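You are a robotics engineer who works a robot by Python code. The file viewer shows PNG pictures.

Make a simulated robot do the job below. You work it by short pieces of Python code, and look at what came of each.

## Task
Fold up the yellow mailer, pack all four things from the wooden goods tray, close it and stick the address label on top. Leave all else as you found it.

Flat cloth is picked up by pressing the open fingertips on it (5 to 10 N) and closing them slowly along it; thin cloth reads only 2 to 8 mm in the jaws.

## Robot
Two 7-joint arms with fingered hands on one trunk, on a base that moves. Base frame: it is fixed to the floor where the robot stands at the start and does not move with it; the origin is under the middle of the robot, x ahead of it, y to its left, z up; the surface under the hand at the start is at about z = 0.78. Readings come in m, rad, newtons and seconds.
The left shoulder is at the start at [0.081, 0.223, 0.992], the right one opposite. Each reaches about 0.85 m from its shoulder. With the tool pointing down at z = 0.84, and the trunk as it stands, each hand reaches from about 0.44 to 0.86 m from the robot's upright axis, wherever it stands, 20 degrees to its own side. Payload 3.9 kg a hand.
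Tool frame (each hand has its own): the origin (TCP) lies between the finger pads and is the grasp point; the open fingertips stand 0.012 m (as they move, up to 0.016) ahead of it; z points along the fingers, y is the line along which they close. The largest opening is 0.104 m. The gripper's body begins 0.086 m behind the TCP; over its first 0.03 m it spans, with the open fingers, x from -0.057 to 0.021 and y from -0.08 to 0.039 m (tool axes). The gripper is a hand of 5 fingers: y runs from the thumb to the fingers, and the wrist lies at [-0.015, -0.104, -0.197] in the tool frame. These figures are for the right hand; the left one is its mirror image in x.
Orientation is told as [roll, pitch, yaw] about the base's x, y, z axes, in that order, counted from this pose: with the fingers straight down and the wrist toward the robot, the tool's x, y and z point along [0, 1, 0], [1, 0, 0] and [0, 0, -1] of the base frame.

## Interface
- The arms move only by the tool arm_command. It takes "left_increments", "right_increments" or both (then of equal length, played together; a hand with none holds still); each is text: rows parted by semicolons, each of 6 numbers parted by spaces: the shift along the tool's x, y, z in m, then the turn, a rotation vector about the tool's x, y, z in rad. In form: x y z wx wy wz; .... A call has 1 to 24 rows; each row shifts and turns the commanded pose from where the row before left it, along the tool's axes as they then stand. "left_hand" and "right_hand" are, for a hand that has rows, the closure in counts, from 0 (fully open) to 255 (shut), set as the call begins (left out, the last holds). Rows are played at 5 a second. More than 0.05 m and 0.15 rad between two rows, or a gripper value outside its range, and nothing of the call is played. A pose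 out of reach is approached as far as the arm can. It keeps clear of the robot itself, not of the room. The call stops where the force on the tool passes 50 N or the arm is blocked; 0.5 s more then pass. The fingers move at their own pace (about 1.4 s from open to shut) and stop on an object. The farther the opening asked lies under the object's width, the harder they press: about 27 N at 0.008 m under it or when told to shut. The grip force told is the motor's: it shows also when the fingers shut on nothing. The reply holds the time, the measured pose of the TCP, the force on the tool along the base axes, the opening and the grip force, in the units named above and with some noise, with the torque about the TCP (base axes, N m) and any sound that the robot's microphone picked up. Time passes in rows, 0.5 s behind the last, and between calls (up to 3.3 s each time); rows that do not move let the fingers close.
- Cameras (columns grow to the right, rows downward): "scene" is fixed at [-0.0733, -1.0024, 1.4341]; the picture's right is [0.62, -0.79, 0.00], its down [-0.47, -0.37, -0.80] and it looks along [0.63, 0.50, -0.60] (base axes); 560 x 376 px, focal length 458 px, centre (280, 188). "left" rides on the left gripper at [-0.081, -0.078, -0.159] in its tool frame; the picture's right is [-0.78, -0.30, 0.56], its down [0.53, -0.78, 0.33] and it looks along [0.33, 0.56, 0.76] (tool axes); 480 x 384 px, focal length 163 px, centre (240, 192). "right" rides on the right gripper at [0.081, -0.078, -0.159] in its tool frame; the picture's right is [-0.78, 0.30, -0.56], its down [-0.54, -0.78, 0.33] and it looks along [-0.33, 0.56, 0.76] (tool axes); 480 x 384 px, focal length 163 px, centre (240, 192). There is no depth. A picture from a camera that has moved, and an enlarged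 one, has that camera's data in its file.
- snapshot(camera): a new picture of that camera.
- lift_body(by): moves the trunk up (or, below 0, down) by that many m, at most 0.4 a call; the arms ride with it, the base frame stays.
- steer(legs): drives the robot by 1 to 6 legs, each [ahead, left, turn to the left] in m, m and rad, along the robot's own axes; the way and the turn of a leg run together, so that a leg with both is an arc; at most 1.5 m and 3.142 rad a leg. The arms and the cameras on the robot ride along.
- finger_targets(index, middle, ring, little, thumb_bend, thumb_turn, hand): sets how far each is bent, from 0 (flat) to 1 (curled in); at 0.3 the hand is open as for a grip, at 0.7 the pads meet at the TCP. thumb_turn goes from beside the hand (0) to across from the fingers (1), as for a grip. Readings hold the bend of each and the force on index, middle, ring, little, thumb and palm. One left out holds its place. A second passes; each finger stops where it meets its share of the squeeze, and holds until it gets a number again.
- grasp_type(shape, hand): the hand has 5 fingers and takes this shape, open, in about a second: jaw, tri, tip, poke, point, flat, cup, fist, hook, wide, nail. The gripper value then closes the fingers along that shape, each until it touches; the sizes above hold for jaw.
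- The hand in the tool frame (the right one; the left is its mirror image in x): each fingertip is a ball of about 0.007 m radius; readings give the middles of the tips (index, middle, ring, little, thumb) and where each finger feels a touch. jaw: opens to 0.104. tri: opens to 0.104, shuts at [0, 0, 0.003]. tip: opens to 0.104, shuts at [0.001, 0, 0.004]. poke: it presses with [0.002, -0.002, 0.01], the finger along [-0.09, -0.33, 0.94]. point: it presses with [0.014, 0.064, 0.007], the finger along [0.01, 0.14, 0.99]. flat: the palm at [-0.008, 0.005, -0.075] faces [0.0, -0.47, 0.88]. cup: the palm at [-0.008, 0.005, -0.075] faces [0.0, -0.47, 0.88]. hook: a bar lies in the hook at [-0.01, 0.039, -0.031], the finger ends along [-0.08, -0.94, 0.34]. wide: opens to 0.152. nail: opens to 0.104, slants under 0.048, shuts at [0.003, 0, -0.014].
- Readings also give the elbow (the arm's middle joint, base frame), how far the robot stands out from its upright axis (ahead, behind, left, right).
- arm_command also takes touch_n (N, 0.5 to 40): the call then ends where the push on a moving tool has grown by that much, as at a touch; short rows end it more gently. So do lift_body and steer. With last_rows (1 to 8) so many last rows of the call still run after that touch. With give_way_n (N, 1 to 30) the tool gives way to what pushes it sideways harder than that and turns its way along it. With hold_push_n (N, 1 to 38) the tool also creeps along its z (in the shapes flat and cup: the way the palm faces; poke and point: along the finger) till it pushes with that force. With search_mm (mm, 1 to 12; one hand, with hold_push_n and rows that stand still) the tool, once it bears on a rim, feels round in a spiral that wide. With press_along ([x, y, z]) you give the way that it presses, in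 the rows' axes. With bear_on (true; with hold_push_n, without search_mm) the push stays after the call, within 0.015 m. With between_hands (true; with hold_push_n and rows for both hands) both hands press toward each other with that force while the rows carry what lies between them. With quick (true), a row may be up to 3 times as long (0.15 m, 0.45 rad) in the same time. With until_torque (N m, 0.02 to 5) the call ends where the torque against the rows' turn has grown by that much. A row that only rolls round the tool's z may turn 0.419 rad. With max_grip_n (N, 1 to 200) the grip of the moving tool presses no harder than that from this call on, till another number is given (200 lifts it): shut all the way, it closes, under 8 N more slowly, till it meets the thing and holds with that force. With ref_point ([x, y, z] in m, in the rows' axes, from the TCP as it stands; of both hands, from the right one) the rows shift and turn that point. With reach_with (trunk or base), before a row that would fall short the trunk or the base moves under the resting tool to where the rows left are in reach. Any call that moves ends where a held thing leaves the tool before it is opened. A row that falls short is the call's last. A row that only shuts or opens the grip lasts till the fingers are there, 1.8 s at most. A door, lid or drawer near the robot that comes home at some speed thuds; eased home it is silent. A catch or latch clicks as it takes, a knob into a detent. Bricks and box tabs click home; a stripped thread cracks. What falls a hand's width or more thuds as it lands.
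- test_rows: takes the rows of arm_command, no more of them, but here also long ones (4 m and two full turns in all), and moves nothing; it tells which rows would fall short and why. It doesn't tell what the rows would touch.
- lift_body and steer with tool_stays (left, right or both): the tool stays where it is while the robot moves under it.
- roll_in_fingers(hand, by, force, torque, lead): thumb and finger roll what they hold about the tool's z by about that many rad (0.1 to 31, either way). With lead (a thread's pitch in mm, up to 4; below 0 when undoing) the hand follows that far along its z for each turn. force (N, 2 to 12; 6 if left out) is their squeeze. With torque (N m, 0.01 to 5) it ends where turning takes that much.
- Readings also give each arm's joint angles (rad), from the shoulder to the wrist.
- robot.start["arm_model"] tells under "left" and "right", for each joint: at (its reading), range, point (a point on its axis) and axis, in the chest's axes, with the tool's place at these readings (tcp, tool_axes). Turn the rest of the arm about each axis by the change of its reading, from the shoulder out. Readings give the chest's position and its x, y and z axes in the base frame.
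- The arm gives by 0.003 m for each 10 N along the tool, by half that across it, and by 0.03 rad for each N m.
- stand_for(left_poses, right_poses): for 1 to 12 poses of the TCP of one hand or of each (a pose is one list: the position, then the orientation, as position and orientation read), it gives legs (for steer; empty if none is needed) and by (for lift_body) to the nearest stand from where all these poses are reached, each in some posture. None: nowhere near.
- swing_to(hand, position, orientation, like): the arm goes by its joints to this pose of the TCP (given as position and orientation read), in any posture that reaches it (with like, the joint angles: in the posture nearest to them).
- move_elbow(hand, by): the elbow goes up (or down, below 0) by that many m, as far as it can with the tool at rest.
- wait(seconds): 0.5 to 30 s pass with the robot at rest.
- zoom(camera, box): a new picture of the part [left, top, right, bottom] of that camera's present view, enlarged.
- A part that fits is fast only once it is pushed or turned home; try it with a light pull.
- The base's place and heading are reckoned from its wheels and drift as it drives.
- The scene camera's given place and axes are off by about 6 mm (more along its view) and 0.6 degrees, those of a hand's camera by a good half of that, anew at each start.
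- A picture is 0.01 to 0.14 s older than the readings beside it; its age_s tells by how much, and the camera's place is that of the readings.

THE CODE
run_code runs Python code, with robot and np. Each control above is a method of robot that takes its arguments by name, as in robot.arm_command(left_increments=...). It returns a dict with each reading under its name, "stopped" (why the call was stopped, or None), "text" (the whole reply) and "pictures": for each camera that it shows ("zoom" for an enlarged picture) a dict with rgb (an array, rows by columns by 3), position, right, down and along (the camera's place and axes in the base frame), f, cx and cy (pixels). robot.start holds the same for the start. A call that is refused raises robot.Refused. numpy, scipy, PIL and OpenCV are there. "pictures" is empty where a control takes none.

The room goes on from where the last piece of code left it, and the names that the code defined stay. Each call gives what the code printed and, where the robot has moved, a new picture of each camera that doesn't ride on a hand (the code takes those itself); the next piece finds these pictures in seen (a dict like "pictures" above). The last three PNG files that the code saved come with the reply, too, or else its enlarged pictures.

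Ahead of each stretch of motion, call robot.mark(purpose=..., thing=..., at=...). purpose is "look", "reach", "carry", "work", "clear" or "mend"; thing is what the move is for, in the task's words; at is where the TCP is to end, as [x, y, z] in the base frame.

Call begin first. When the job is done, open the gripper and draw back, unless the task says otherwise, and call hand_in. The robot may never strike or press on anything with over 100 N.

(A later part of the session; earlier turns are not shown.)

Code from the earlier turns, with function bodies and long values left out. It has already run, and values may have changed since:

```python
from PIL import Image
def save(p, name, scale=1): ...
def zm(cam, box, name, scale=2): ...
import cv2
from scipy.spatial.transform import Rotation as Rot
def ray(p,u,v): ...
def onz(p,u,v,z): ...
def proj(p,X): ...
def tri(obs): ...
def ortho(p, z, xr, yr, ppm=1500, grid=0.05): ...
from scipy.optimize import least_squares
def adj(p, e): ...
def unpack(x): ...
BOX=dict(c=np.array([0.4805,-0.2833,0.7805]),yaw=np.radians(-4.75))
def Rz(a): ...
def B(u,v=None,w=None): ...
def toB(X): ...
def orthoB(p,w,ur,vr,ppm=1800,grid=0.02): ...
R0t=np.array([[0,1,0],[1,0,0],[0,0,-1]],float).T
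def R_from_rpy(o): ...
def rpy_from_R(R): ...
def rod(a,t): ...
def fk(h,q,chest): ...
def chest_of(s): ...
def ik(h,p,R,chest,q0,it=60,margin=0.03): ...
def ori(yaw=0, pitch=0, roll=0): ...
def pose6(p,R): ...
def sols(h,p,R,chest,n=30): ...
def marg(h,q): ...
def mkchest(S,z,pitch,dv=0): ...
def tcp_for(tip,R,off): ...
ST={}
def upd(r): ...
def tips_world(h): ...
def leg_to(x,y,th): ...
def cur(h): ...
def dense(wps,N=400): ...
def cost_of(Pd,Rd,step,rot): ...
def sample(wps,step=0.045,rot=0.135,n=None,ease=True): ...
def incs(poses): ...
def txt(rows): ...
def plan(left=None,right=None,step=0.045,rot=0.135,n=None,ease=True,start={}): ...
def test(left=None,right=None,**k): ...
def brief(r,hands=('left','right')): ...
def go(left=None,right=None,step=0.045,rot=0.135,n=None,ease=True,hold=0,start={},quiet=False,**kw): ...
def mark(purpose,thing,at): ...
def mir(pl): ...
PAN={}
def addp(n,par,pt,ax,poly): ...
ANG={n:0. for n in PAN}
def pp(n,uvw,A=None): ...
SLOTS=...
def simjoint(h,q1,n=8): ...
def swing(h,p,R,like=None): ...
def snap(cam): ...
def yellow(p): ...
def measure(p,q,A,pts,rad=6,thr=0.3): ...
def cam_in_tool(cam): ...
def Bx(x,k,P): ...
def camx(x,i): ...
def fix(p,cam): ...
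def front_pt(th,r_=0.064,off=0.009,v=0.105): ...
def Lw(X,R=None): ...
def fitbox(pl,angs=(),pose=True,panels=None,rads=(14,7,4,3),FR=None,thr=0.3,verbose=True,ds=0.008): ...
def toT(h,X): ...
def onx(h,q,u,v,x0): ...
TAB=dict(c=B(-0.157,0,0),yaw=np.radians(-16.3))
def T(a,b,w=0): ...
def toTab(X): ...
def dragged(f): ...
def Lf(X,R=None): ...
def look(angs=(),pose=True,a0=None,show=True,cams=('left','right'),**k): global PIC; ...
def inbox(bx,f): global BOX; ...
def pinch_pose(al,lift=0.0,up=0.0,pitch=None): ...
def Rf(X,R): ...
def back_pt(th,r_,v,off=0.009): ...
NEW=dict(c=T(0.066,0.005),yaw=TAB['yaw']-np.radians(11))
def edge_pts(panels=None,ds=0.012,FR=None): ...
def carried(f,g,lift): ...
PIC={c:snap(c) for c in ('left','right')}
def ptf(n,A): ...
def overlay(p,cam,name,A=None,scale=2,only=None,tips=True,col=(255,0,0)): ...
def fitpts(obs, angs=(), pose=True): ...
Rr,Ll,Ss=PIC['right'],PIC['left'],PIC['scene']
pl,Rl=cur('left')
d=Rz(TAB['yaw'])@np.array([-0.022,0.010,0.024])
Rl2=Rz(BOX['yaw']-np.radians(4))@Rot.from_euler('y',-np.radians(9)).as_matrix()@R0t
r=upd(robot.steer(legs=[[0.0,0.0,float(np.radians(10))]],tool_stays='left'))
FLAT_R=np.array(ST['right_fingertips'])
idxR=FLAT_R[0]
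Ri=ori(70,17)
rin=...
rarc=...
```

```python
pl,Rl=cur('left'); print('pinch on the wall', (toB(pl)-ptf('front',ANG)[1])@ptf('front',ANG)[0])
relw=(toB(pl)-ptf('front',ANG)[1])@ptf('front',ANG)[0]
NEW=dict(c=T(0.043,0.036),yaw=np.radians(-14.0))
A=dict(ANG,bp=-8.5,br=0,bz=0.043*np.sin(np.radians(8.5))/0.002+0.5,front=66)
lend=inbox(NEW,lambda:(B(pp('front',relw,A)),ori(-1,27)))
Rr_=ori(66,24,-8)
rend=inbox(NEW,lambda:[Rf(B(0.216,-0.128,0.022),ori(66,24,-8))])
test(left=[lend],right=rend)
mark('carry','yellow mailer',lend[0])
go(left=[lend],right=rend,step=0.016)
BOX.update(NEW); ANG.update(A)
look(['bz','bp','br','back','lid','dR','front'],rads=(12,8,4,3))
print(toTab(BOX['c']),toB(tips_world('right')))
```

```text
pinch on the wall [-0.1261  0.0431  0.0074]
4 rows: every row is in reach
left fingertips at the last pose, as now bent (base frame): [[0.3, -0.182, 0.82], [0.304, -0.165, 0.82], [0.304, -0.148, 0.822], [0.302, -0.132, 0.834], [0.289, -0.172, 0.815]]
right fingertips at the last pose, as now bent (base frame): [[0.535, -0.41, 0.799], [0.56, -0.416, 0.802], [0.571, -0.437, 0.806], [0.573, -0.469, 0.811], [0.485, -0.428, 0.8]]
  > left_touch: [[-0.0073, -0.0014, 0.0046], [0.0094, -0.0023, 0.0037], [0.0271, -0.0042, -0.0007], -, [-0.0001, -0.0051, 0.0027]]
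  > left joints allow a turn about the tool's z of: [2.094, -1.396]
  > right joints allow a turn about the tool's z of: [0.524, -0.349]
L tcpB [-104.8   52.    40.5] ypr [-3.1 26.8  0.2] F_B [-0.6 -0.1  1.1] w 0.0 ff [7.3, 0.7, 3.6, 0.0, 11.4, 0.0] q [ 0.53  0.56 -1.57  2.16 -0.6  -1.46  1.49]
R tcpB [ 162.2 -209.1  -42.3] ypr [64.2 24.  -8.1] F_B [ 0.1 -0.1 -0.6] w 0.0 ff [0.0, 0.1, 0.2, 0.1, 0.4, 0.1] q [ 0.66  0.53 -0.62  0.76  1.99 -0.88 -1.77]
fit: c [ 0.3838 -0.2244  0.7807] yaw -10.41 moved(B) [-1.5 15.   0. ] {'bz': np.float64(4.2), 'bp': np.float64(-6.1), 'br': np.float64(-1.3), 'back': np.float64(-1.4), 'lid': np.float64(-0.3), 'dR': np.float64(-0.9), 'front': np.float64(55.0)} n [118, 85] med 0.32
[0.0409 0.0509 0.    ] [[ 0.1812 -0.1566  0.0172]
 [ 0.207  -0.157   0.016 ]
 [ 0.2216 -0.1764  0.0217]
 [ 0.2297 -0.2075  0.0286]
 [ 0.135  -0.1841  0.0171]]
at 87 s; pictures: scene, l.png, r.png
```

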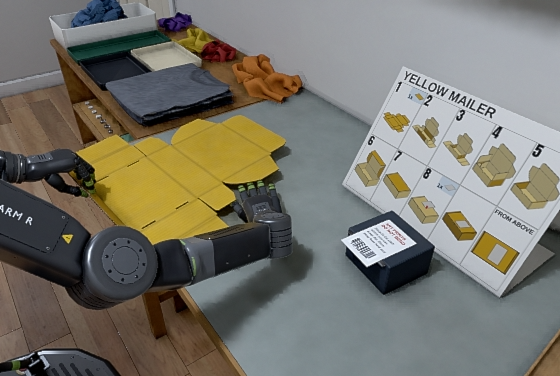

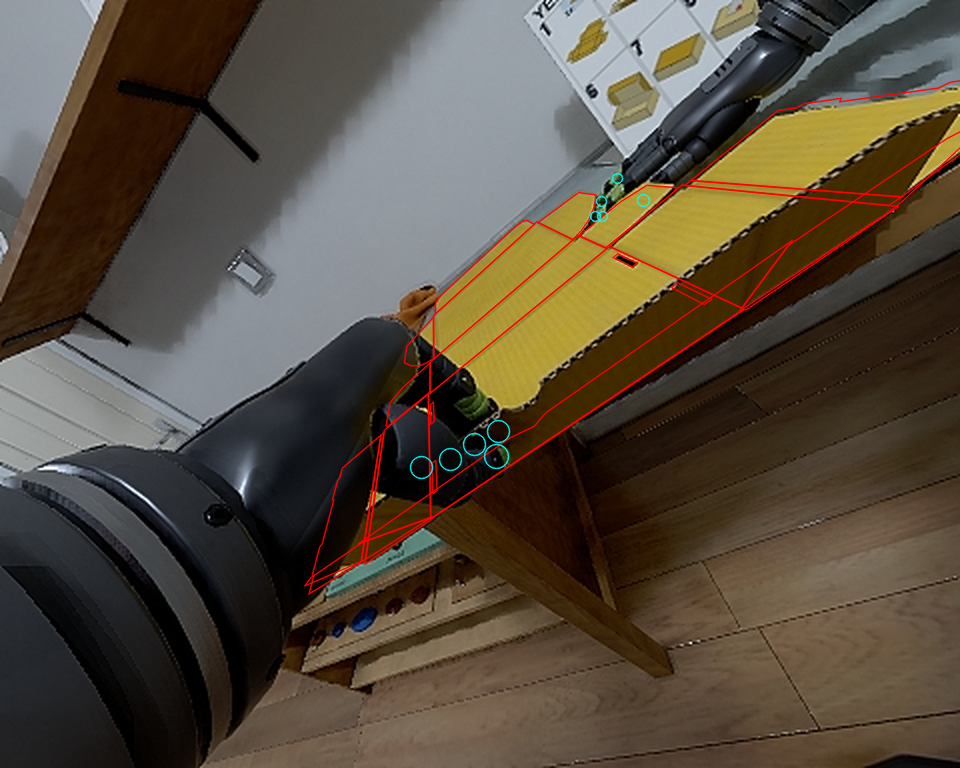

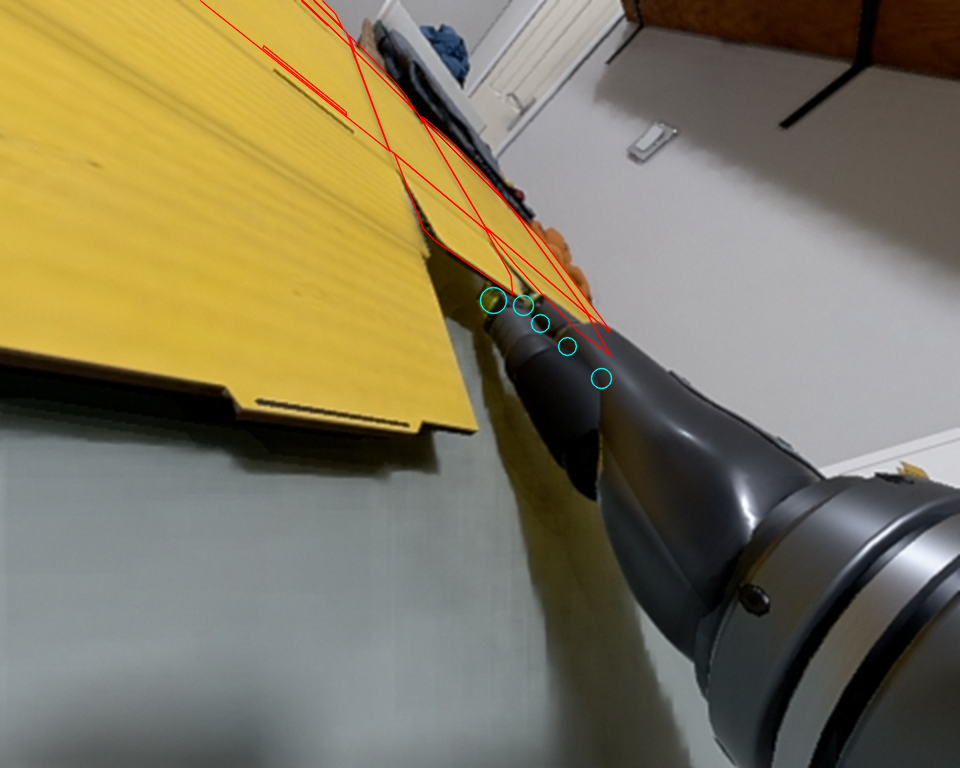

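```python
PIC['scene']=zm('scene',[55,100,305,268],'s.png'); ANG['front']=66
fitbox(list(PIC.items()),angs=['bz','bp','br','back','lid','dR','front'],rads=(8,5,3))
for c in PIC: overlay(PIC[c],c,c[0]+'.png')
print(toTab(BOX['c']),toB(tips_world('right')))
for n,uv in (('dR',(200,-160)),('dR',(240,-172)),('lid',(155,-110)),('ebR',(134,-192)),('iR',(72,-271)),('iR',(-72,-271)),('tuck',(373,-86)),('tuck',(373,86)),('dL',(277,172)),('iL',(72,271)),('iL',(-72,271)),('base',(-79,119)),('base',(-79,-119))): X=pp(n,np.array([*uv,0])/1000); print(n,uv,X,toTab(B(X)))
```

```text
fit: c [ 0.388  -0.2281  0.7807] yaw -10.21 moved(B) [ 4.8 -2.9  0. ] {'bz': np.float64(2.5), 'bp': np.float64(-6.7), 'br': np.float64(-1.2), 'back': np.float64(-0.2), 'lid': np.float64(-2.1), 'dR': np.float64(-1.2), 'front': np.float64(68.7)} n [116, 84, 193] med 0.32
[0.046  0.0485 0.    ] [[ 0.1759 -0.1543  0.0172]
 [ 0.2017 -0.1547  0.016 ]
 [ 0.2162 -0.1742  0.0217]
 [ 0.2242 -0.2053  0.0286]
 [ 0.1297 -0.1816  0.0171]]
dR (200, -160) [ 0.1985 -0.16    0.0283] [ 0.2603 -0.0896  0.0283]
dR (240, -172) [ 0.2384 -0.172   0.0313] [ 0.3012 -0.0973  0.0313]
lid (155, -110) [ 0.1537 -0.11    0.0249] [ 0.2104 -0.0446  0.0249]
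ebR (134, -192) [ 0.1327 -0.192   0.0243] [ 0.1982 -0.1283  0.0243]
iR (72, -271) [ 0.0706 -0.2709  0.0208] [ 0.1449 -0.2134  0.0208]
iR (-72, -271) [-0.0724 -0.2709  0.004 ] [ 0.0027 -0.2286  0.004 ]
tuck (373, -86) [ 0.3711 -0.0862  0.0409] [0.4241 0.0021 0.0409]
tuck (373, 86) [0.3715 0.0858 0.0375] [0.4063 0.1732 0.0375]
dL (277, 172) [0.276  0.1719 0.0285] [0.3022 0.2486 0.0285]
iL (72, 271) [0.0721 0.2709 0.008 ] [0.089  0.3255 0.008 ]
iL (-72, 271) [-0.0709  0.2709 -0.0088] [-0.0532  0.3104 -0.0088]
base (-79, 119) [-0.0782  0.119  -0.0066] [-0.0444  0.1585 -0.0066]
base (-79, -119) [-0.0787 -0.119  -0.0018] [-0.0197 -0.0782 -0.0018]
at 87 s; pictures: l.png, r.png, s.png
```

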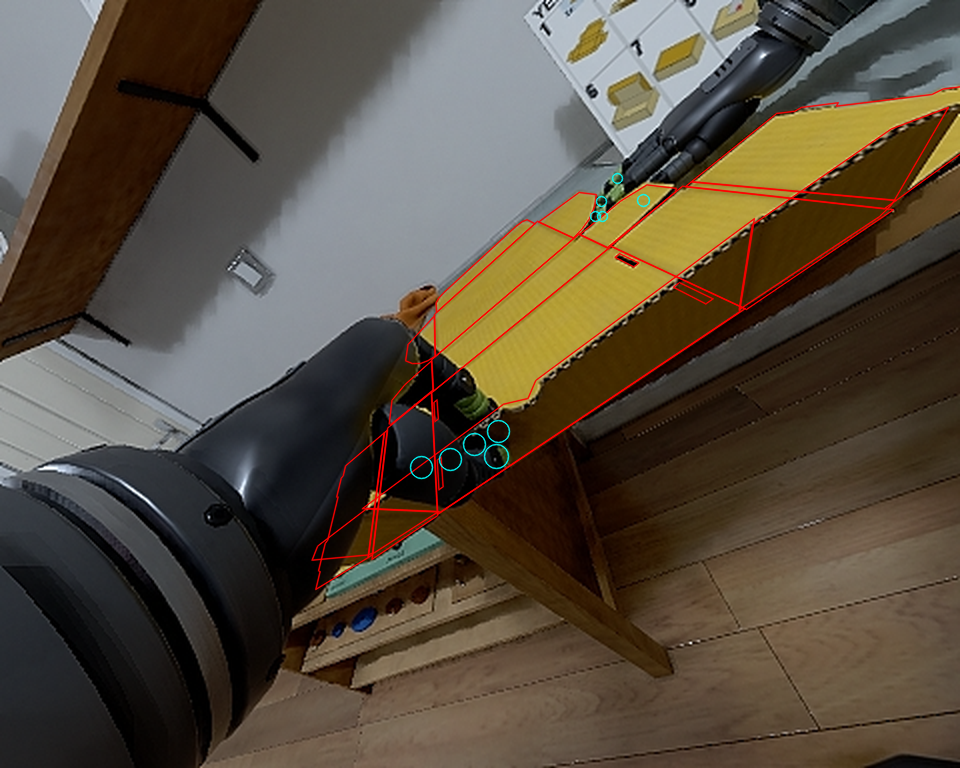

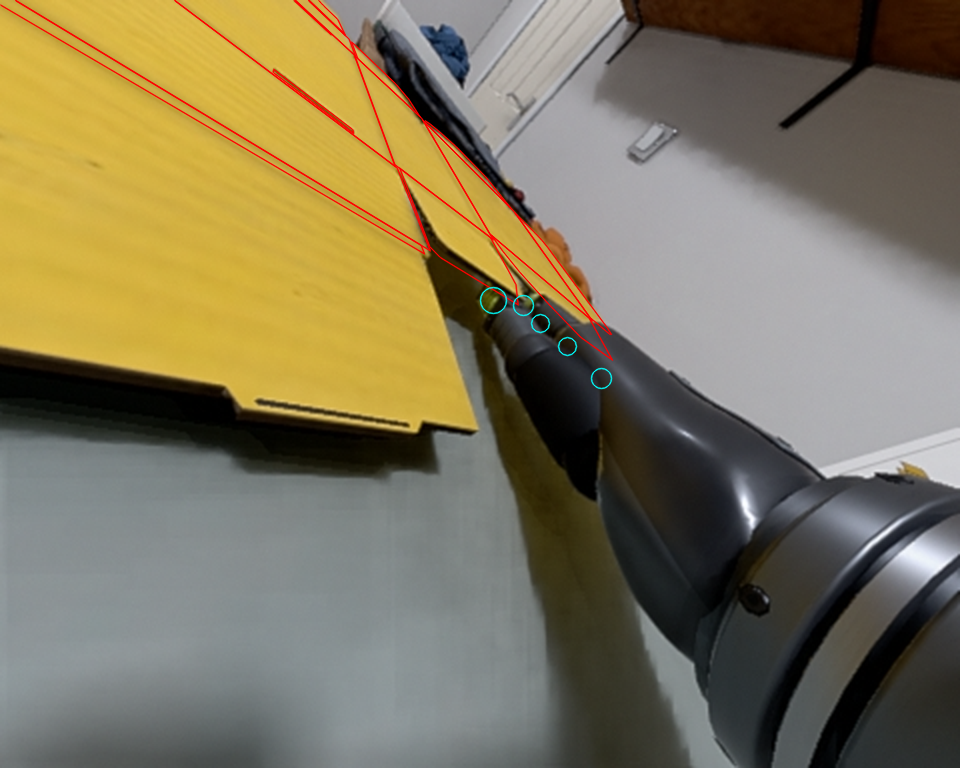

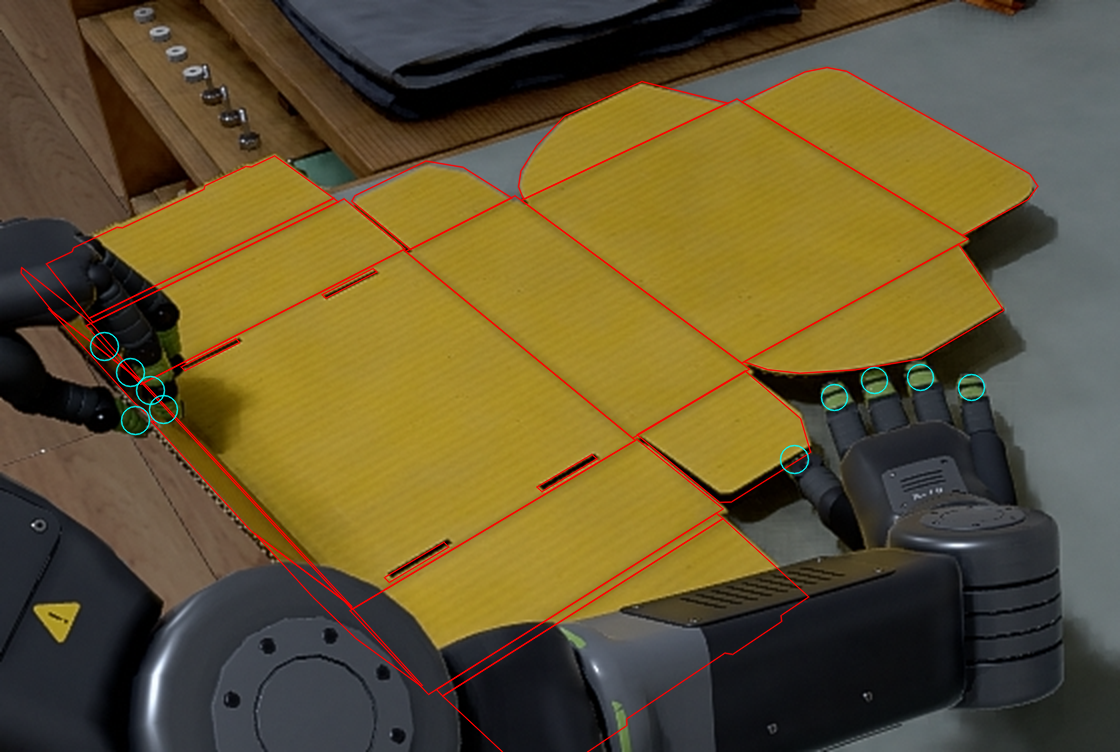

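```python
pl,Rl=cur('left')
lend=(pl+Rz(BOX['yaw'])@np.array([-0.006,0,-0.007]),ori(-3,31))
rend=[Rf(B(0.205,-0.150,0.022),ori(60,25,-8)),Rf(B(0.212,-0.128,0.034),ori(59,29,-8))]
mark('reach','lid of the yellow mailer',rend[-1][0])
go(left=[lend,lend][:1],right=rend,n=6,hold=0)
ANG.update(bp=-11,bz=4.5)
look(['bz','bp','br','back','lid','dR','front','ebR'],rads=(10,6,4,3),cams=('left','right','scene'))
print(toTab(BOX['c']),toB(tips_world('right')))
PIC['scene']=zm('scene',[55,100,305,268],'s.png')
```

```text
> left_touch: [[-0.0077, -0.0004, 0.0052], [0.0099, -0.002, 0.0038], [0.0259, -0.0044, -0.0009], -, [-0.0008, -0.0048, 0.0016]]
  > left joints allow a turn about the tool's z of: [2.269, -1.571]
  > right joints allow a turn about the tool's z of: [0.524, -0.524]
L tcpB [-106.9   38.2   34.8] ypr [-2.7 31.  -0.2] F_B [0.2 0.4 1.3] w 0.0 ff [9.3, 1.2, 1.2, 0.0, 11.2, 0.1] q [ 0.49  0.55 -1.61  2.12 -0.74 -1.49  1.56]
R tcpB [ 166.4 -199.2  -32.8] ypr [59.2 28.8 -7.9] F_B [ 0.3 -0.3 -0.1] w 0.0 ff [0.1, 0.0, 0.0, 0.0, 0.2, 0.0] q [ 0.62  0.48 -0.57  0.8   2.01 -0.82 -1.77]
fit: c [ 0.3894 -0.2244  0.7807] yaw -6.44 moved(B) [0.7 3.9 0. ] {'bz': np.float64(3.1), 'bp': np.float64(-10.7), 'br': np.float64(-1.3), 'back': np.float64(-0.8), 'lid': np.float64(-1.6), 'dR': np.float64(-1.4), 'front': np.float64(65.7), 'ebR': np.float64(5.4)} n [114, 82, 144] med 0.37
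[0.0463 0.0524 0.    ] [[ 0.1748 -0.1423  0.0331]
 [ 0.2004 -0.1454  0.0327]
 [ 0.2125 -0.1668  0.0375]
 [ 0.2169 -0.1989  0.0422]
 [ 0.1283 -0.1647  0.0299]]
at 89 s; pictures: scene, l.png, r.png, s.png
```

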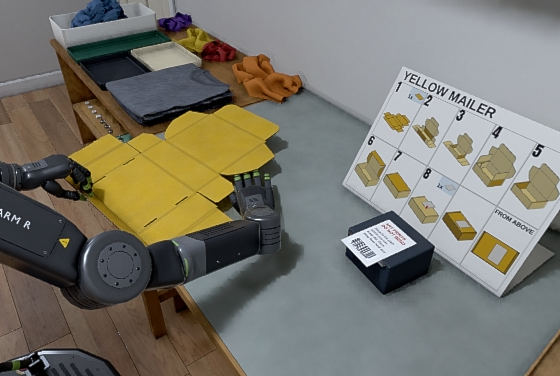

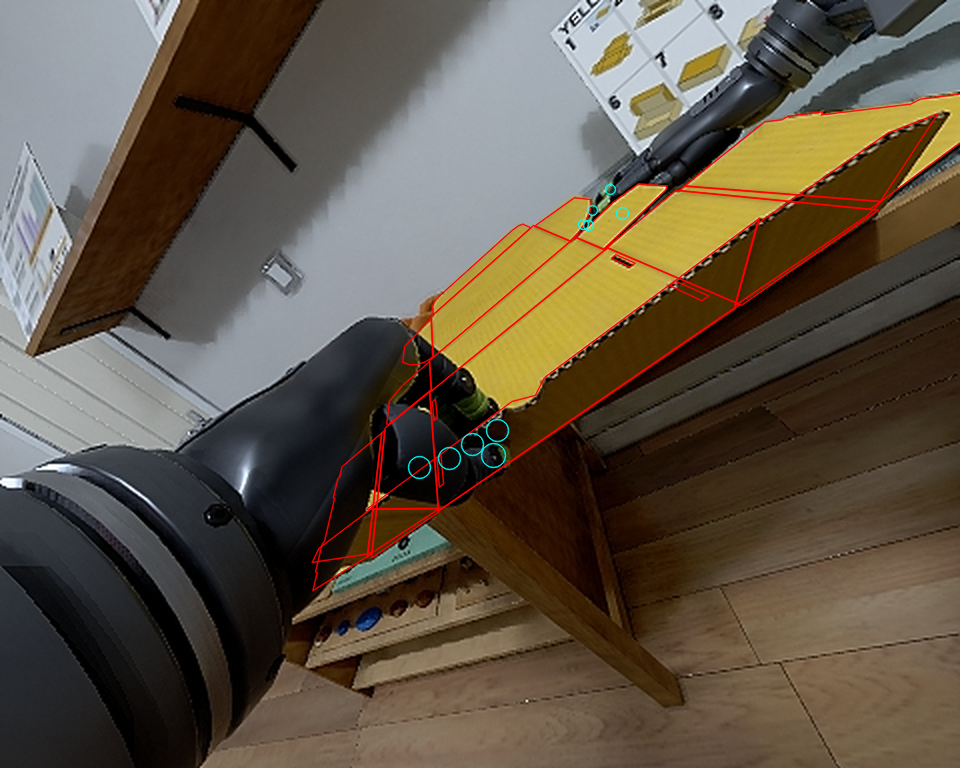

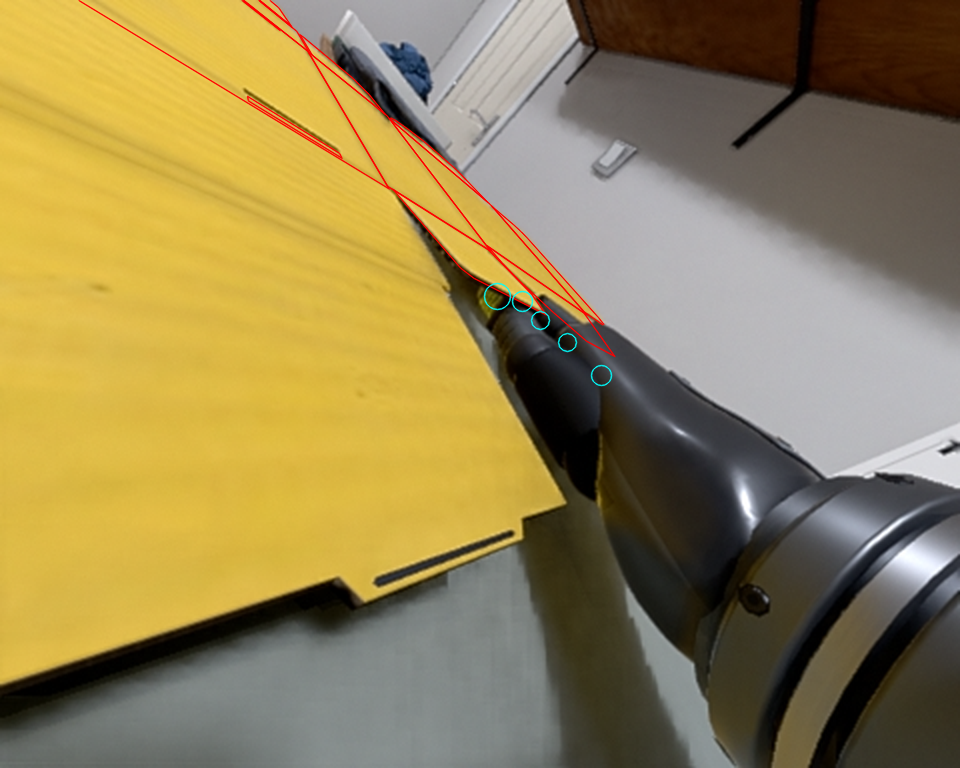

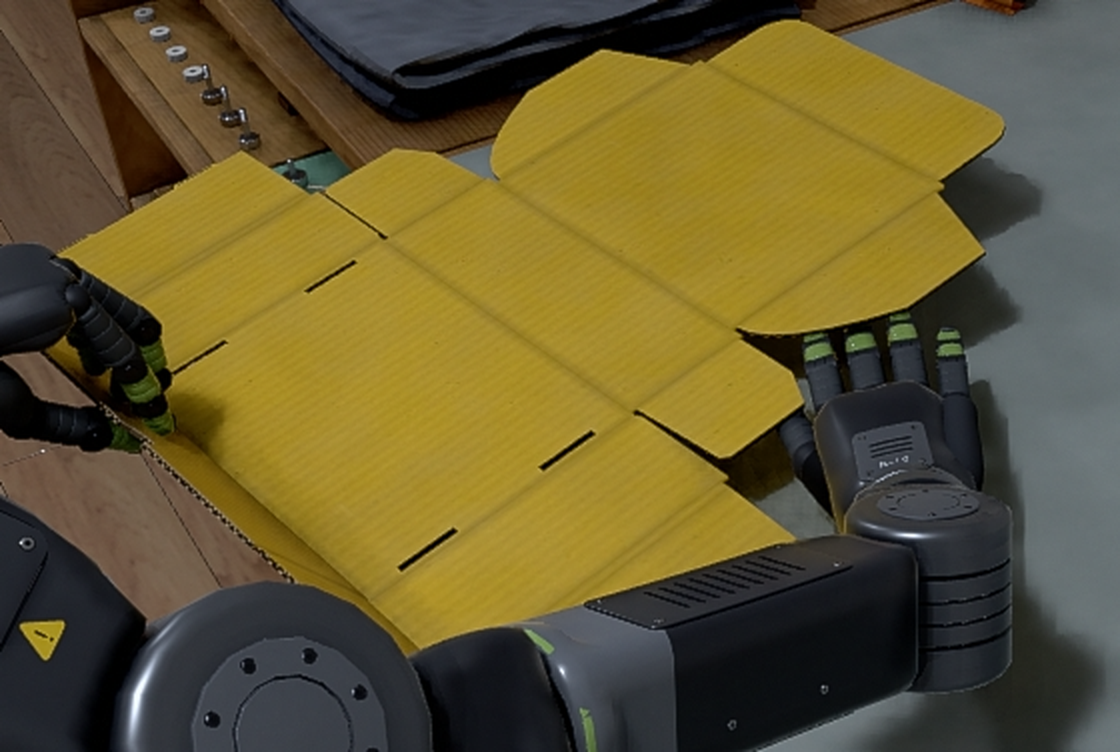

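```python
pl,Rl=cur('left')
mark('clear','front wall of the yellow mailer',pl-Rl[:,2]*0.06)
upd(robot.arm_command(left_increments=txt([np.zeros(6)]),left_hand=165))
go(left=[(pl-Rl[:,2]*0.035,Rl),(pl-Rl[:,2]*0.05+[0.0,0.02,0.03],ori(-15,24))],step=0.03,quiet=True)
upd(robot.grasp_type(shape='flat',hand='left'))
look(['bz','bp','br','back','front','ebR'],rads=(10,6,4,3),cams=('left','right','scene'),show=False)
RH=ori(-70,14)
hold=[Lf(B(0.0,0.06,0.13),ori(-50,15)),Lf(B(0.010,0.058,0.07),RH),Lf(B(0.012,0.058,0.032),RH)]
test(left=hold+[Lf(B(0.012,0.058,0.005),RH)])
print(toTab(BOX['c']),toB(tips_world('right')))
PIC['scene']=zm('scene',[55,100,305,268],'s.png')
```

```text
fit: c [ 0.3884 -0.2231  0.7807] yaw -6.9 moved(B) [-1.1  1.2  0. ] {'bz': np.float64(4.9), 'bp': np.float64(-8.6), 'br': np.float64(-2.5), 'back': np.float64(-0.8), 'front': np.float64(64.6), 'ebR': np.float64(2.1)} n [152, 89, 167] med 0.41
10 rows: every row is in reach
left fingertips at the last pose, as now bent (base frame): [[0.382, -0.16, 0.782], [0.404, -0.165, 0.777], [0.424, -0.152, 0.781], [0.44, -0.125, 0.789], [0.338, -0.127, 0.799]]
[0.0449 0.0534 0.    ] [[ 0.1771 -0.1421  0.0325]
 [ 0.2027 -0.145   0.0322]
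 [ 0.2146 -0.1646  0.0376]
 [ 0.2196 -0.1984  0.0417]
 [ 0.1291 -0.1637  0.0296]]
at 93 s; pictures: scene, s.png
```

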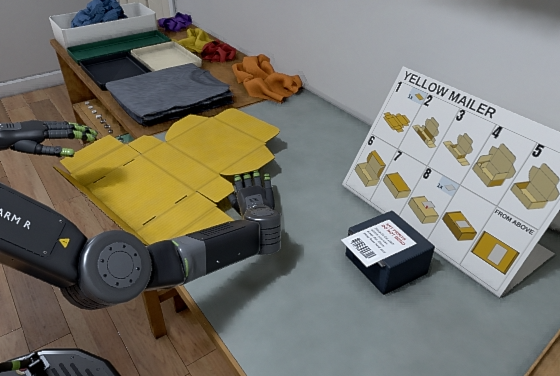

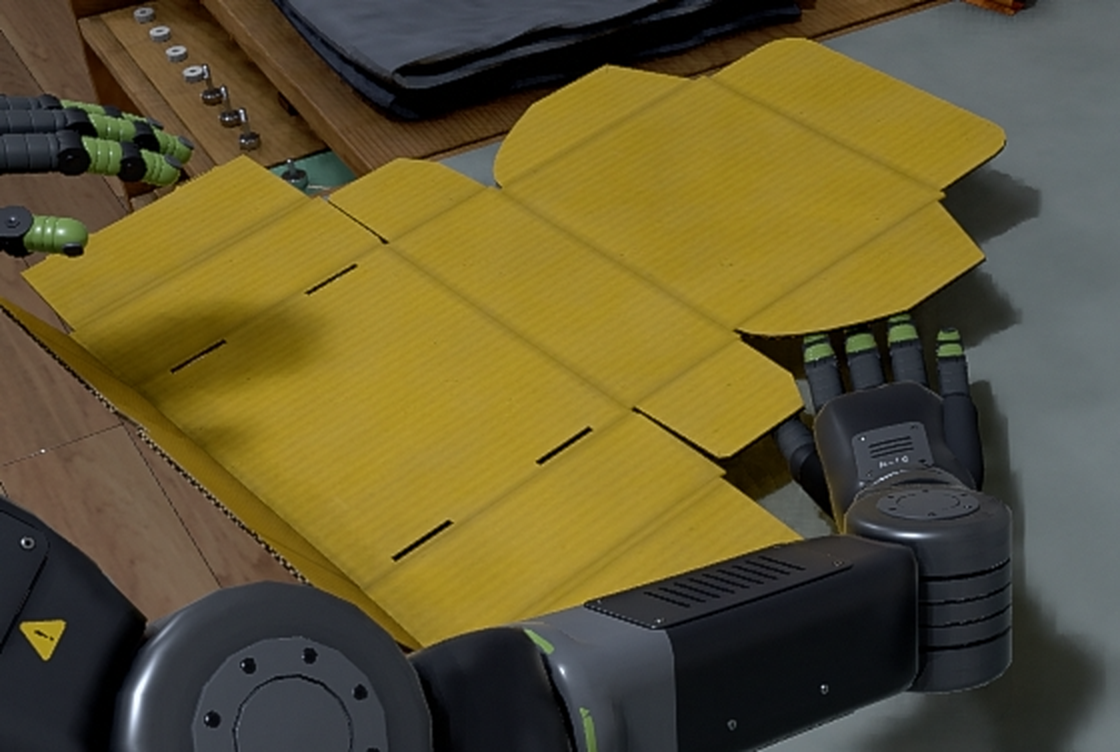

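```python
FLAT_L=np.array(ST['left_fingertips']); midL=np.array([0.0109,0.1072,-0.0195])
hold=[Lf(B(0.0,0.05,0.13),ori(-52,15)),Lf(B(0.010,0.045,0.065),RH),Lf(B(0.012,0.045,0.026),RH)]
mark('work','base of the yellow mailer',Lf(B(0.012,0.045,0.009),RH)[0])
go(left=hold,step=0.035,quiet=True)
def press(h,n,rows=5,d=(0,0,-1),**kw):
    R=cur(h)[1]; r=upd(robot.arm_command(**{h+'_increments':txt([np.zeros(6)]*rows)},hold_push_n=n,press_along=[float(x) for x in R.T@np.array(d,float)],**kw)); brief(r); return r
press('left',16,rows=9,bear_on=True)
print(toB(tips_world('left')))
ANG.update(bz=0,bp=0,br=0,back=15,ebR=10)
look(['br','back','lid','dR','front','ebR'],rads=(12,8,4,3),cams=('left','right','scene'))
print(toTab(BOX['c']),toB(tips_world('right')))
```

```text
> left_mean force: [-0.17, 1.65, 6.5]
  > left_touch: [[-0.0125, 0.095, -0.019], [0.0115, 0.1061, -0.0167], [0.0333, 0.0975, -0.0206], -, -]
  > right_mean force: [0.14, -0.43, -2.37]
  > right_touch: [[0.0152, 0.0962, -0.0298], -, -, -, [0.0432, 0.0592, -0.0525]]
  > left joints allow a turn about the tool's z of: [4.538, -0.175]
L tcpB [-31.4 127.9 -41.8] ypr [-70.2  16.7   0.5] F_B [-0.   1.  11.4] w 0.096 ff [0.9, 7.0, 3.5, 0.1, 0.0, 0.0] q [ 1.36  0.71 -2.35  1.57  0.85  0.3   0.32]
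R tcpB [ 155.9 -215.3  -34.9] ypr [55.8 28.7 -8.1] F_B [ 0.6 -1.3 -3.8] w 0.0 ff [2.4, 0.0, 0.0, 0.0, 1.2, 0.0] q [ 0.62  0.48 -0.57  0.8   2.01 -0.82 -1.78]
[[-0.0139  0.0442  0.0094]
 [ 0.0111  0.0394  0.0097]
 [ 0.0281  0.0561  0.0114]
 [ 0.0409  0.0885  0.0151]
 [-0.0563  0.0766  0.0187]]
fit: c [ 0.3911 -0.2207  0.7807] yaw -6.72 moved(B) [2.4 2.7 0. ] {'br': np.float64(-0.3), 'back': np.float64(21.5), 'lid': np.float64(-9.0), 'dR': np.float64(5.4), 'front': np.float64(58.3), 'ebR': np.float64(16.5)} n [115, 86, 161] med 0.51
[0.0469 0.0565 0.    ] [[ 0.1766 -0.1466  0.0279]
 [ 0.201  -0.15    0.0305]
 [ 0.2128 -0.1697  0.036 ]
 [ 0.2176 -0.2034  0.0402]
 [ 0.126  -0.1686  0.0274]]
at 99 s; pictures: scene, l.png, r.png, s.png
```

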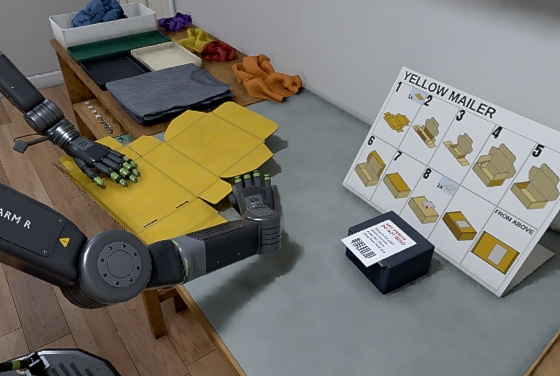

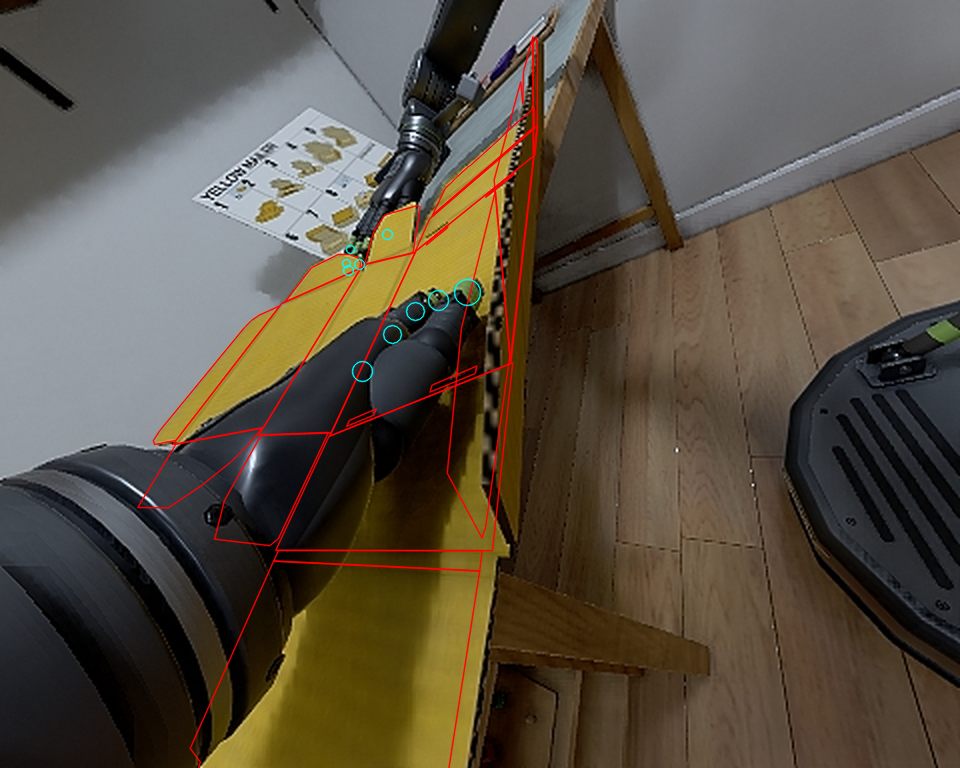

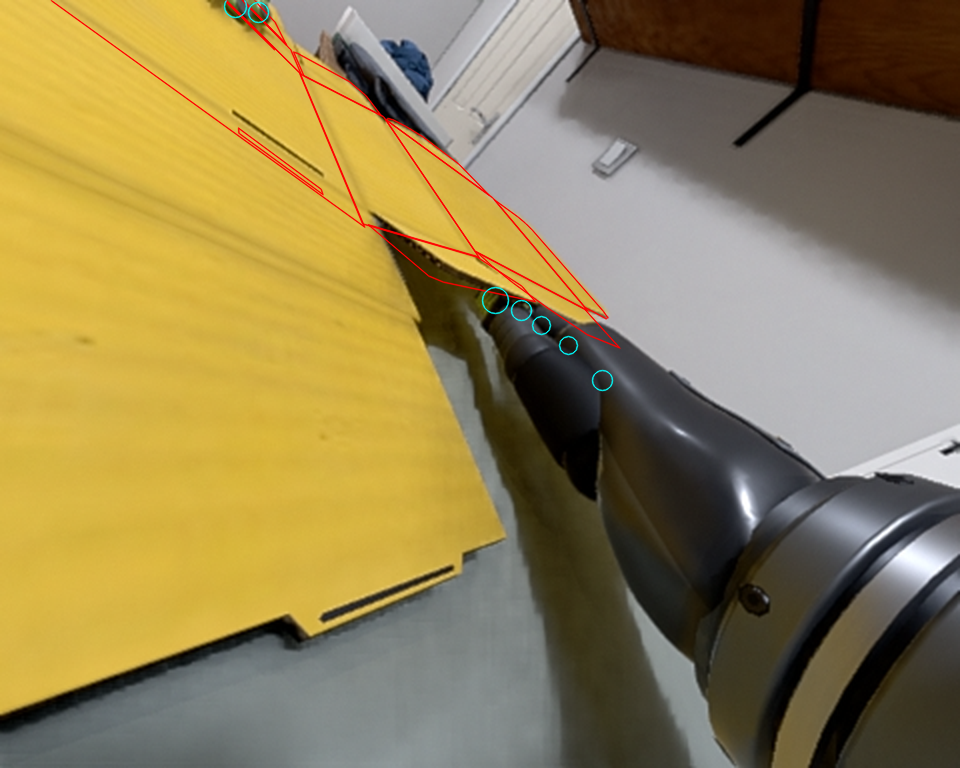

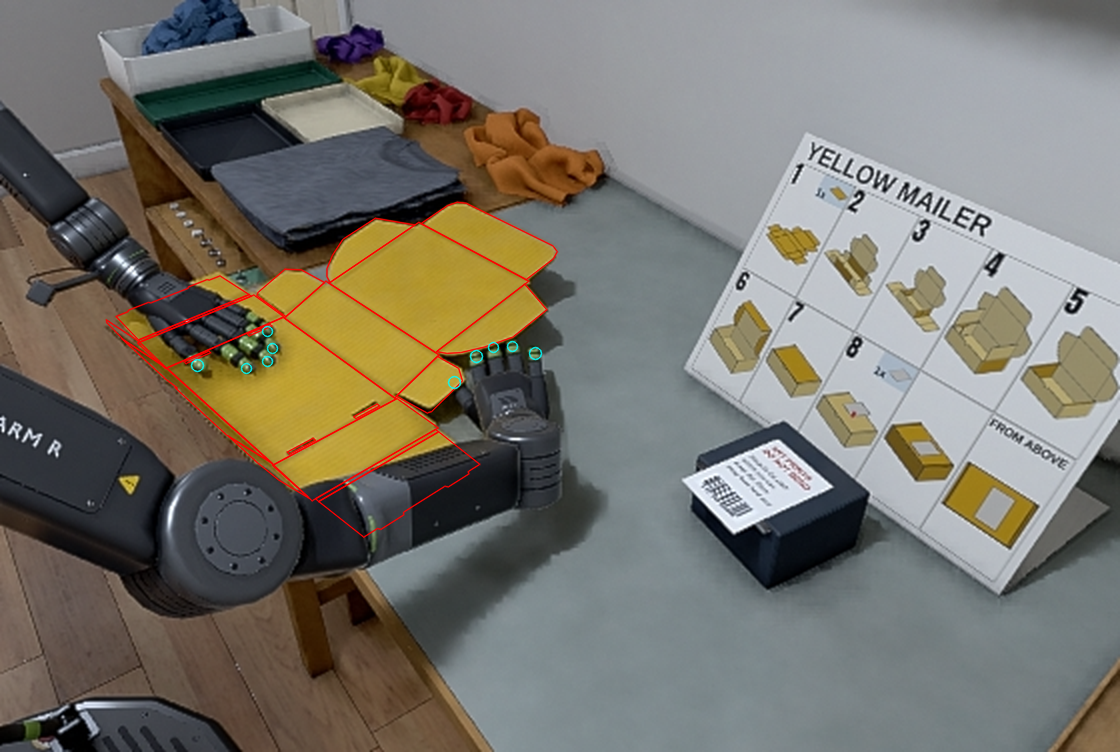

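```python
ANG.update(back=15,lid=-1,front=65,bp=-2,bz=1)
fitbox(list(PIC.items()),angs=['bz','bp','br','back','lid','dR','front','ebR'],rads=(8,5,3))
MCP=np.array([[0.012,0.027,-0.076],[-0.009,0.034,-0.081],[-0.028,0.03,-0.08],[-0.045,0.022,-0.082]]); FLEN=[0.087,0.096,0.090,0.073]
def balls(tips,h):
    # tips in the tool frame of hand h; returns names, centres (tool frame), radii
    sx=1 if h=='right' else -1; tips=np.array(tips)*[sx,1,1]; N=[];C=[];Rr=[]
    def add(n,c,r): N.append(n);C.append(np.array(c)*[sx,1,1]);Rr.append(r)
    for i,nm in enumerate(('idx','mid','ring','lit')):
        m,t=MCP[i],tips[i]; d=t-m; L=np.linalg.norm(d); nrm=np.array([0,d[2],-d[1]]); nrm/=np.linalg.norm(nrm)
        bul=0.5*np.sqrt(max(FLEN[i]**2-L**2,0))*0.9
        for s,r in ((0,.012),(.17,.010),(.34,.010),(.5,.0105),(.65,.008),(.8,.0088),(.9,.007),(1,.0075)):
            add(nm+'%.1f'%s,m+d*s+nrm*bul*(min(s/0.5,1) if s<=.5 else (1-((s-.5)/.5)**1.6)),r)
    t=tips[4]; k=np.clip(t[0]/0.04,0,1); m=np.array([0.003+0.015*k,-0.025,-0.093]); d=t-m; L=np.linalg.norm(d)
    nrm=np.array([0,-d[2],d[1]]); nrm/=np.linalg.norm(nrm); bul=0.4*np.sqrt(max(0.1**2-L**2,0))*(1-k)
    for s,r in ((0,.016),(.2,.017),(.42,.012),(.6,.0095),(.76,.0105),(.88,.008),(1,.0085)): add('th%.1f'%s,m+d*s+nrm*bul*np.sin(np.pi*s),r)
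    for x_ in (0.006,-0.016,-0.038):
        for yz in ((0.012,-0.087),(-0.008,-0.098)): add('palm',(x_,*yz),0.016)
    add('flange',(-0.015,-0.040,-0.113),0.031); add('flange',(-0.015,-0.06,-0.139),0.031); add('wrist',(-0.015,-0.104,-0.197),0.048)
    add('cam',(0.086,-0.088,-0.170),0.028); add('stalk',(0.045,-0.08,-0.16),0.008)
    return N,np.array(C),np.array(Rr)
def seg_d(P,a,b):
    t=np.clip(((P-a)@(b-a))/((b-a)@(b-a)),0,1); return np.linalg.norm(P-(a+t[:,None]*(b-a)),axis=1)
from matplotlib.path import Path as MPath
def pdist(XB,n,A):
    R,t=ptf(n,A); X=(XB-t)@R; poly=PAN[n][3][:,:2]; ins=MPath(poly).contains_points(X[:,:2])
    de=np.min([seg_d(X[:,:2],poly[k],poly[(k+1)%len(poly)]) for k in range(len(poly))],0); de[ins]=0
    z=X[:,2]-0.0011; return np.sqrt(de**2+z**2)-0.0011,np.sign(z),X
def check(h,pose,tips,A,lim=0.006,skip=()):
    N,C,Rr=balls(tips,h); XB=toB(pose[0]+C@pose[1].T); out=[]
    for n in PAN:
        if n in skip: continue
        d,sg,X=pdist(XB,n,A); d=d-Rr; i=np.argmin(d)
        if d[i]<lim: out.append('%s:%s %+.0f%s@(%.0f,%.0f)'%(n,N[i],d[i]*1000,'in' if sg[i]>0 else 'out',X[i,0]*1000,X[i,1]*1000))
    d=XB[:,2]-Rr; ok=toTab(pose[0]+C@pose[1].T)[:,0]>-Rr; d[~ok]=1; i=np.argmin(d)
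    if d[i]<lim: out.append('table:%s %+.0f'%(N[i],d[i]*1000))
    return out
def reach(h,pose):
    sh=fk(h,ST[h+'_joint angles'],chest_of(ST))[2][1]; return float(np.linalg.norm(pose[0]+pose[1]@[-0.015 if h=='right' else 0.015,-0.104,-0.197]-sh))
print(check('right',cur('right'),ST['right_fingertips'],ANG),reach('right',cur('right')))
print(check('left',cur('left'),ST['left_fingertips'],dict(ANG,back=135,lid=0,bp=0,bz=0,br=0,ebR=0),lim=0.01))
def Ri_(t,r_,v,y,pt,rl,off=0.009): R=ori(y,pt,rl); return (tcp_for(back_pt(t,r_,v,off),R,idxR),R)
A0=dict(ANG,bz=0,bp=0,br=0,lid=0,dR=0,ebR=0)
for a_ in ((22,0.115,-0.128,56,27,-16),(32,0.122,-0.122,58,24,-28),(45,0.128,-0.122,62,22,-40)):
    w=Ri_(*a_); print(a_,round(reach('right',w),3),check('right',w,FLAT_R,dict(A0,back=a_[0])))
```

```text
fit: c [ 0.3887 -0.2208  0.7807] yaw -6.75 moved(B) [-2.3 -0.4  0. ] {'bz': np.float64(0.5), 'bp': np.float64(-4.9), 'br': np.float64(-0.2), 'back': np.float64(9.7), 'lid': np.float64(-1.8), 'dR': np.float64(5.8), 'front': np.float64(66.3), 'ebR': np.float64(14.9)} n [126, 95, 164] med 0.42
Traceback (most recent call last):
  File "code57", line 24, in <module>
    from matplotlib.path import Path as MPath
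ModuleNotFoundError: No module named 'matplotlib'
at 99 s; pictures: none, as the robot has not moved
```

```python
def inside(P,poly):
    x,y=P[:,0],P[:,1]; c=np.zeros(len(P),bool)
    for k in range(len(poly)):
        (x1,y1),(x2,y2)=poly[k],poly[(k+1)%len(poly)]
        if y1!=y2: c^=((y1>y)!=(y2>y))&(x<(x2-x1)*(y-y1)/(y2-y1)+x1)
    return c
def pdist(XB,n,A):
    R,t=ptf(n,A); X=(XB-t)@R; poly=PAN[n][3][:,:2]; ins=inside(X[:,:2],poly)
    de=np.min([seg_d(X[:,:2],poly[k],poly[(k+1)%len(poly)]) for k in range(len(poly))],0); de[ins]=0
    z=X[:,2]-0.0011; return np.sqrt(de**2+z**2)-0.0011,np.sign(z),X
def check(h,pose,tips,A,lim=0.006,skip=()):
    N,C,Rr=balls(tips,h); XB=toB(pose[0]+C@pose[1].T); out=[]
    for n in PAN:
        if n in skip: continue
        d,sg,X=pdist(XB,n,A); d=d-Rr; i=np.argmin(d)
        if d[i]<lim: out.append('%s:%s %+.0f%s@(%.0f,%.0f)'%(n,N[i],d[i]*1000,'in' if sg[i]>0 else 'out',X[i,0]*1000,X[i,1]*1000))
    d=XB[:,2]-Rr; ok=toTab(pose[0]+C@pose[1].T)[:,0]>-Rr; d[~ok]=1; i=np.argmin(d)
    if d[i]<lim: out.append('table:%s %+.0f'%(N[i],d[i]*1000))
    return out
def reach(h,pose):
    sh=fk(h,ST[h+'_joint angles'],chest_of(ST))[2][1]; return float(np.linalg.norm(pose[0]+pose[1]@[-0.015 if h=='right' else 0.015,-0.104,-0.197]-sh))
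print(check('right',cur('right'),ST['right_fingertips'],ANG),reach('right',cur('right')))
print(check('left',cur('left'),ST['left_fingertips'],dict(ANG,back=135,lid=0,bp=0,bz=0,br=0,ebR=0),lim=0.01))
def Ri_(t,r_,v,y,pt,rl,off=0.009): R=ori(y,pt,rl); return (tcp_for(back_pt(t,r_,v,off),R,idxR),R)
A0=dict(ANG,bz=0,bp=0,br=0,lid=0,dR=0,ebR=0)
for a_ in ((22,0.115,-0.128,56,27,-16),(32,0.122,-0.122,58,24,-28),(45,0.128,-0.122,62,22,-40)):
    w=Ri_(*a_); print(a_,round(reach('right',w),3),check('right',w,FLAT_R,dict(A0,back=a_[0])))
r=upd(robot.wait(seconds=0.5)); brief(r); print(toB(tips_world('left')),toTab(tips_world('left')))
```

```text
['ebR:th1.0 -1out@(132,-168)', 'dR:mid0.8 -3out@(196,-164)'] 0.5986479716332005
['base:idx1.0 -0in@(-14,42)', 'back:lit0.5 +1in@(141,112)', 'lid:lit0.5 +4in@(141,112)', 'efL:th0.2 +9in@(-105,149)', 'ebL:lit0.5 +2in@(141,112)', 'dL:lit0.5 +5in@(141,112)', 'table:idx1.0 +2']
(22, 0.115, -0.128, 56, 27, -16) 0.589 ['ebR:th1.0 -7in@(147,-149)', 'dR:ring0.8 -9in@(225,-162)']
(32, 0.122, -0.122, 58, 24, -28) 0.559 ['ebR:th1.0 +2in@(156,-145)', 'dR:mid0.8 -10out@(220,-135)']
(45, 0.128, -0.122, 62, 22, -40) 0.531 ['dR:mid0.8 -9out@(228,-132)']
  > left_mean force: [-0.26, 0.46, 12.9]
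  > left_touch: [[-0.0108, 0.0949, -0.019], [0.0113, 0.1066, -0.0161], [0.0329, 0.0965, -0.0193], -, -]
  > right_mean force: [0.17, -0.88, -3.7]
  > right_touch: [[0.0153, 0.0969, -0.0297], -, -, -, [0.0427, 0.0601, -0.0521]]
L tcpB [-27.9 126.1 -41.5] ypr [-70.5  17.    0.7] F_B [ 0.3  0.1 13.5] w 0.0001 ff [0.4, 8.1, 4.6, 0.1, 0.1, 0.0] q [ 1.36  0.7  -2.35  1.56  0.85  0.31  0.32]
R tcpB [ 155.  -217.6  -35.2] ypr [55.6 28.7 -8.2] F_B [ 0.5 -1.4 -3.7] w 0.0 ff [2.6, 0.1, 0.0, 0.0, 1.4, 0.0] q [ 0.62  0.48 -0.58  0.8   2.01 -0.82 -1.78]
[[-0.0104  0.0414  0.0111]
 [ 0.0128  0.0388  0.0097]
 [ 0.0314  0.0546  0.0109]
 [ 0.044   0.0866  0.0158]
 [-0.0533  0.0752  0.0191]] [[ 0.0276  0.0948  0.0111]
 [ 0.0508  0.0961  0.0097]
 [ 0.0666  0.1147  0.0109]
 [ 0.0737  0.1483  0.0158]
 [-0.0204  0.121   0.0191]]
at 99 s; pictures: scene
```

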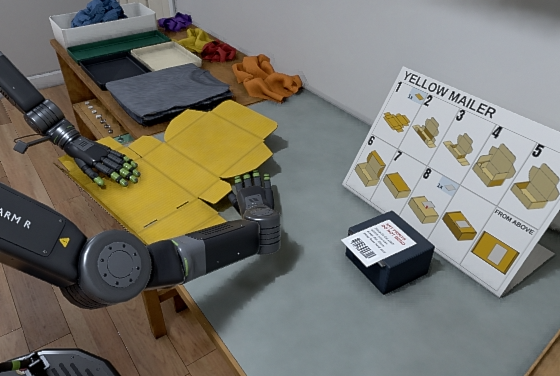

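```python
thR=FLAT_R[4]
def Rt_(t,r_,v,y,pt,rl,off=0.010): R=ori(y,pt,rl); return (tcp_for(back_pt(t,r_,v,off),R,thR),R)
pathA=[(22,Ri_(19,0.115,-0.130,56,27,-16)),(32,Ri_(29,0.130,-0.120,58,25,-30))]
pathA+=[(t,Rt_(t,r_,v,y,pt,rl,off)) for t,r_,v,y,pt,rl,off in ((45,0.115,-0.130,66,28,-40,0.016),(65,0.125,-0.13,78,26,-28,0.012),(90,0.128,-0.13,90,22,-10,0.01),(115,0.128,-0.13,92,20,0,0.01),(132,0.128,-0.13,92,18,0,0.01))]
for t,w in pathA: print(t,round(reach('right',w),3),check('right',w,FLAT_R,dict(A0,back=t),lim=0.008))
test(right=[w for t,w in pathA])
```

```text
22 0.594 ['ebR:th0.8 -9in@(140,-173)', 'dR:mid0.7 -9out@(204,-156)']
32 0.57 ['ebR:th0.8 +2in@(158,-165)', 'dR:ring0.8 -9out@(242,-149)']
45 0.592 ['dR:ring0.3 -11in@(260,-156)']
65 0.6 ['dR:idx0.0 -2out@(231,-173)']
90 0.601 ['dR:th1.0 +0out@(207,-130)']
115 0.573 ['dR:th1.0 +0out@(207,-130)']
132 0.548 ['dR:th1.0 +0out@(207,-130)']
14 rows: every row is in reach
right fingertips at the last pose, as now bent (base frame): [[0.407, -0.308, 0.872], [0.43, -0.3, 0.871], [0.452, -0.31, 0.874], [0.472, -0.336, 0.88], [0.375, -0.349, 0.884]]
at 99 s; pictures: scene
```

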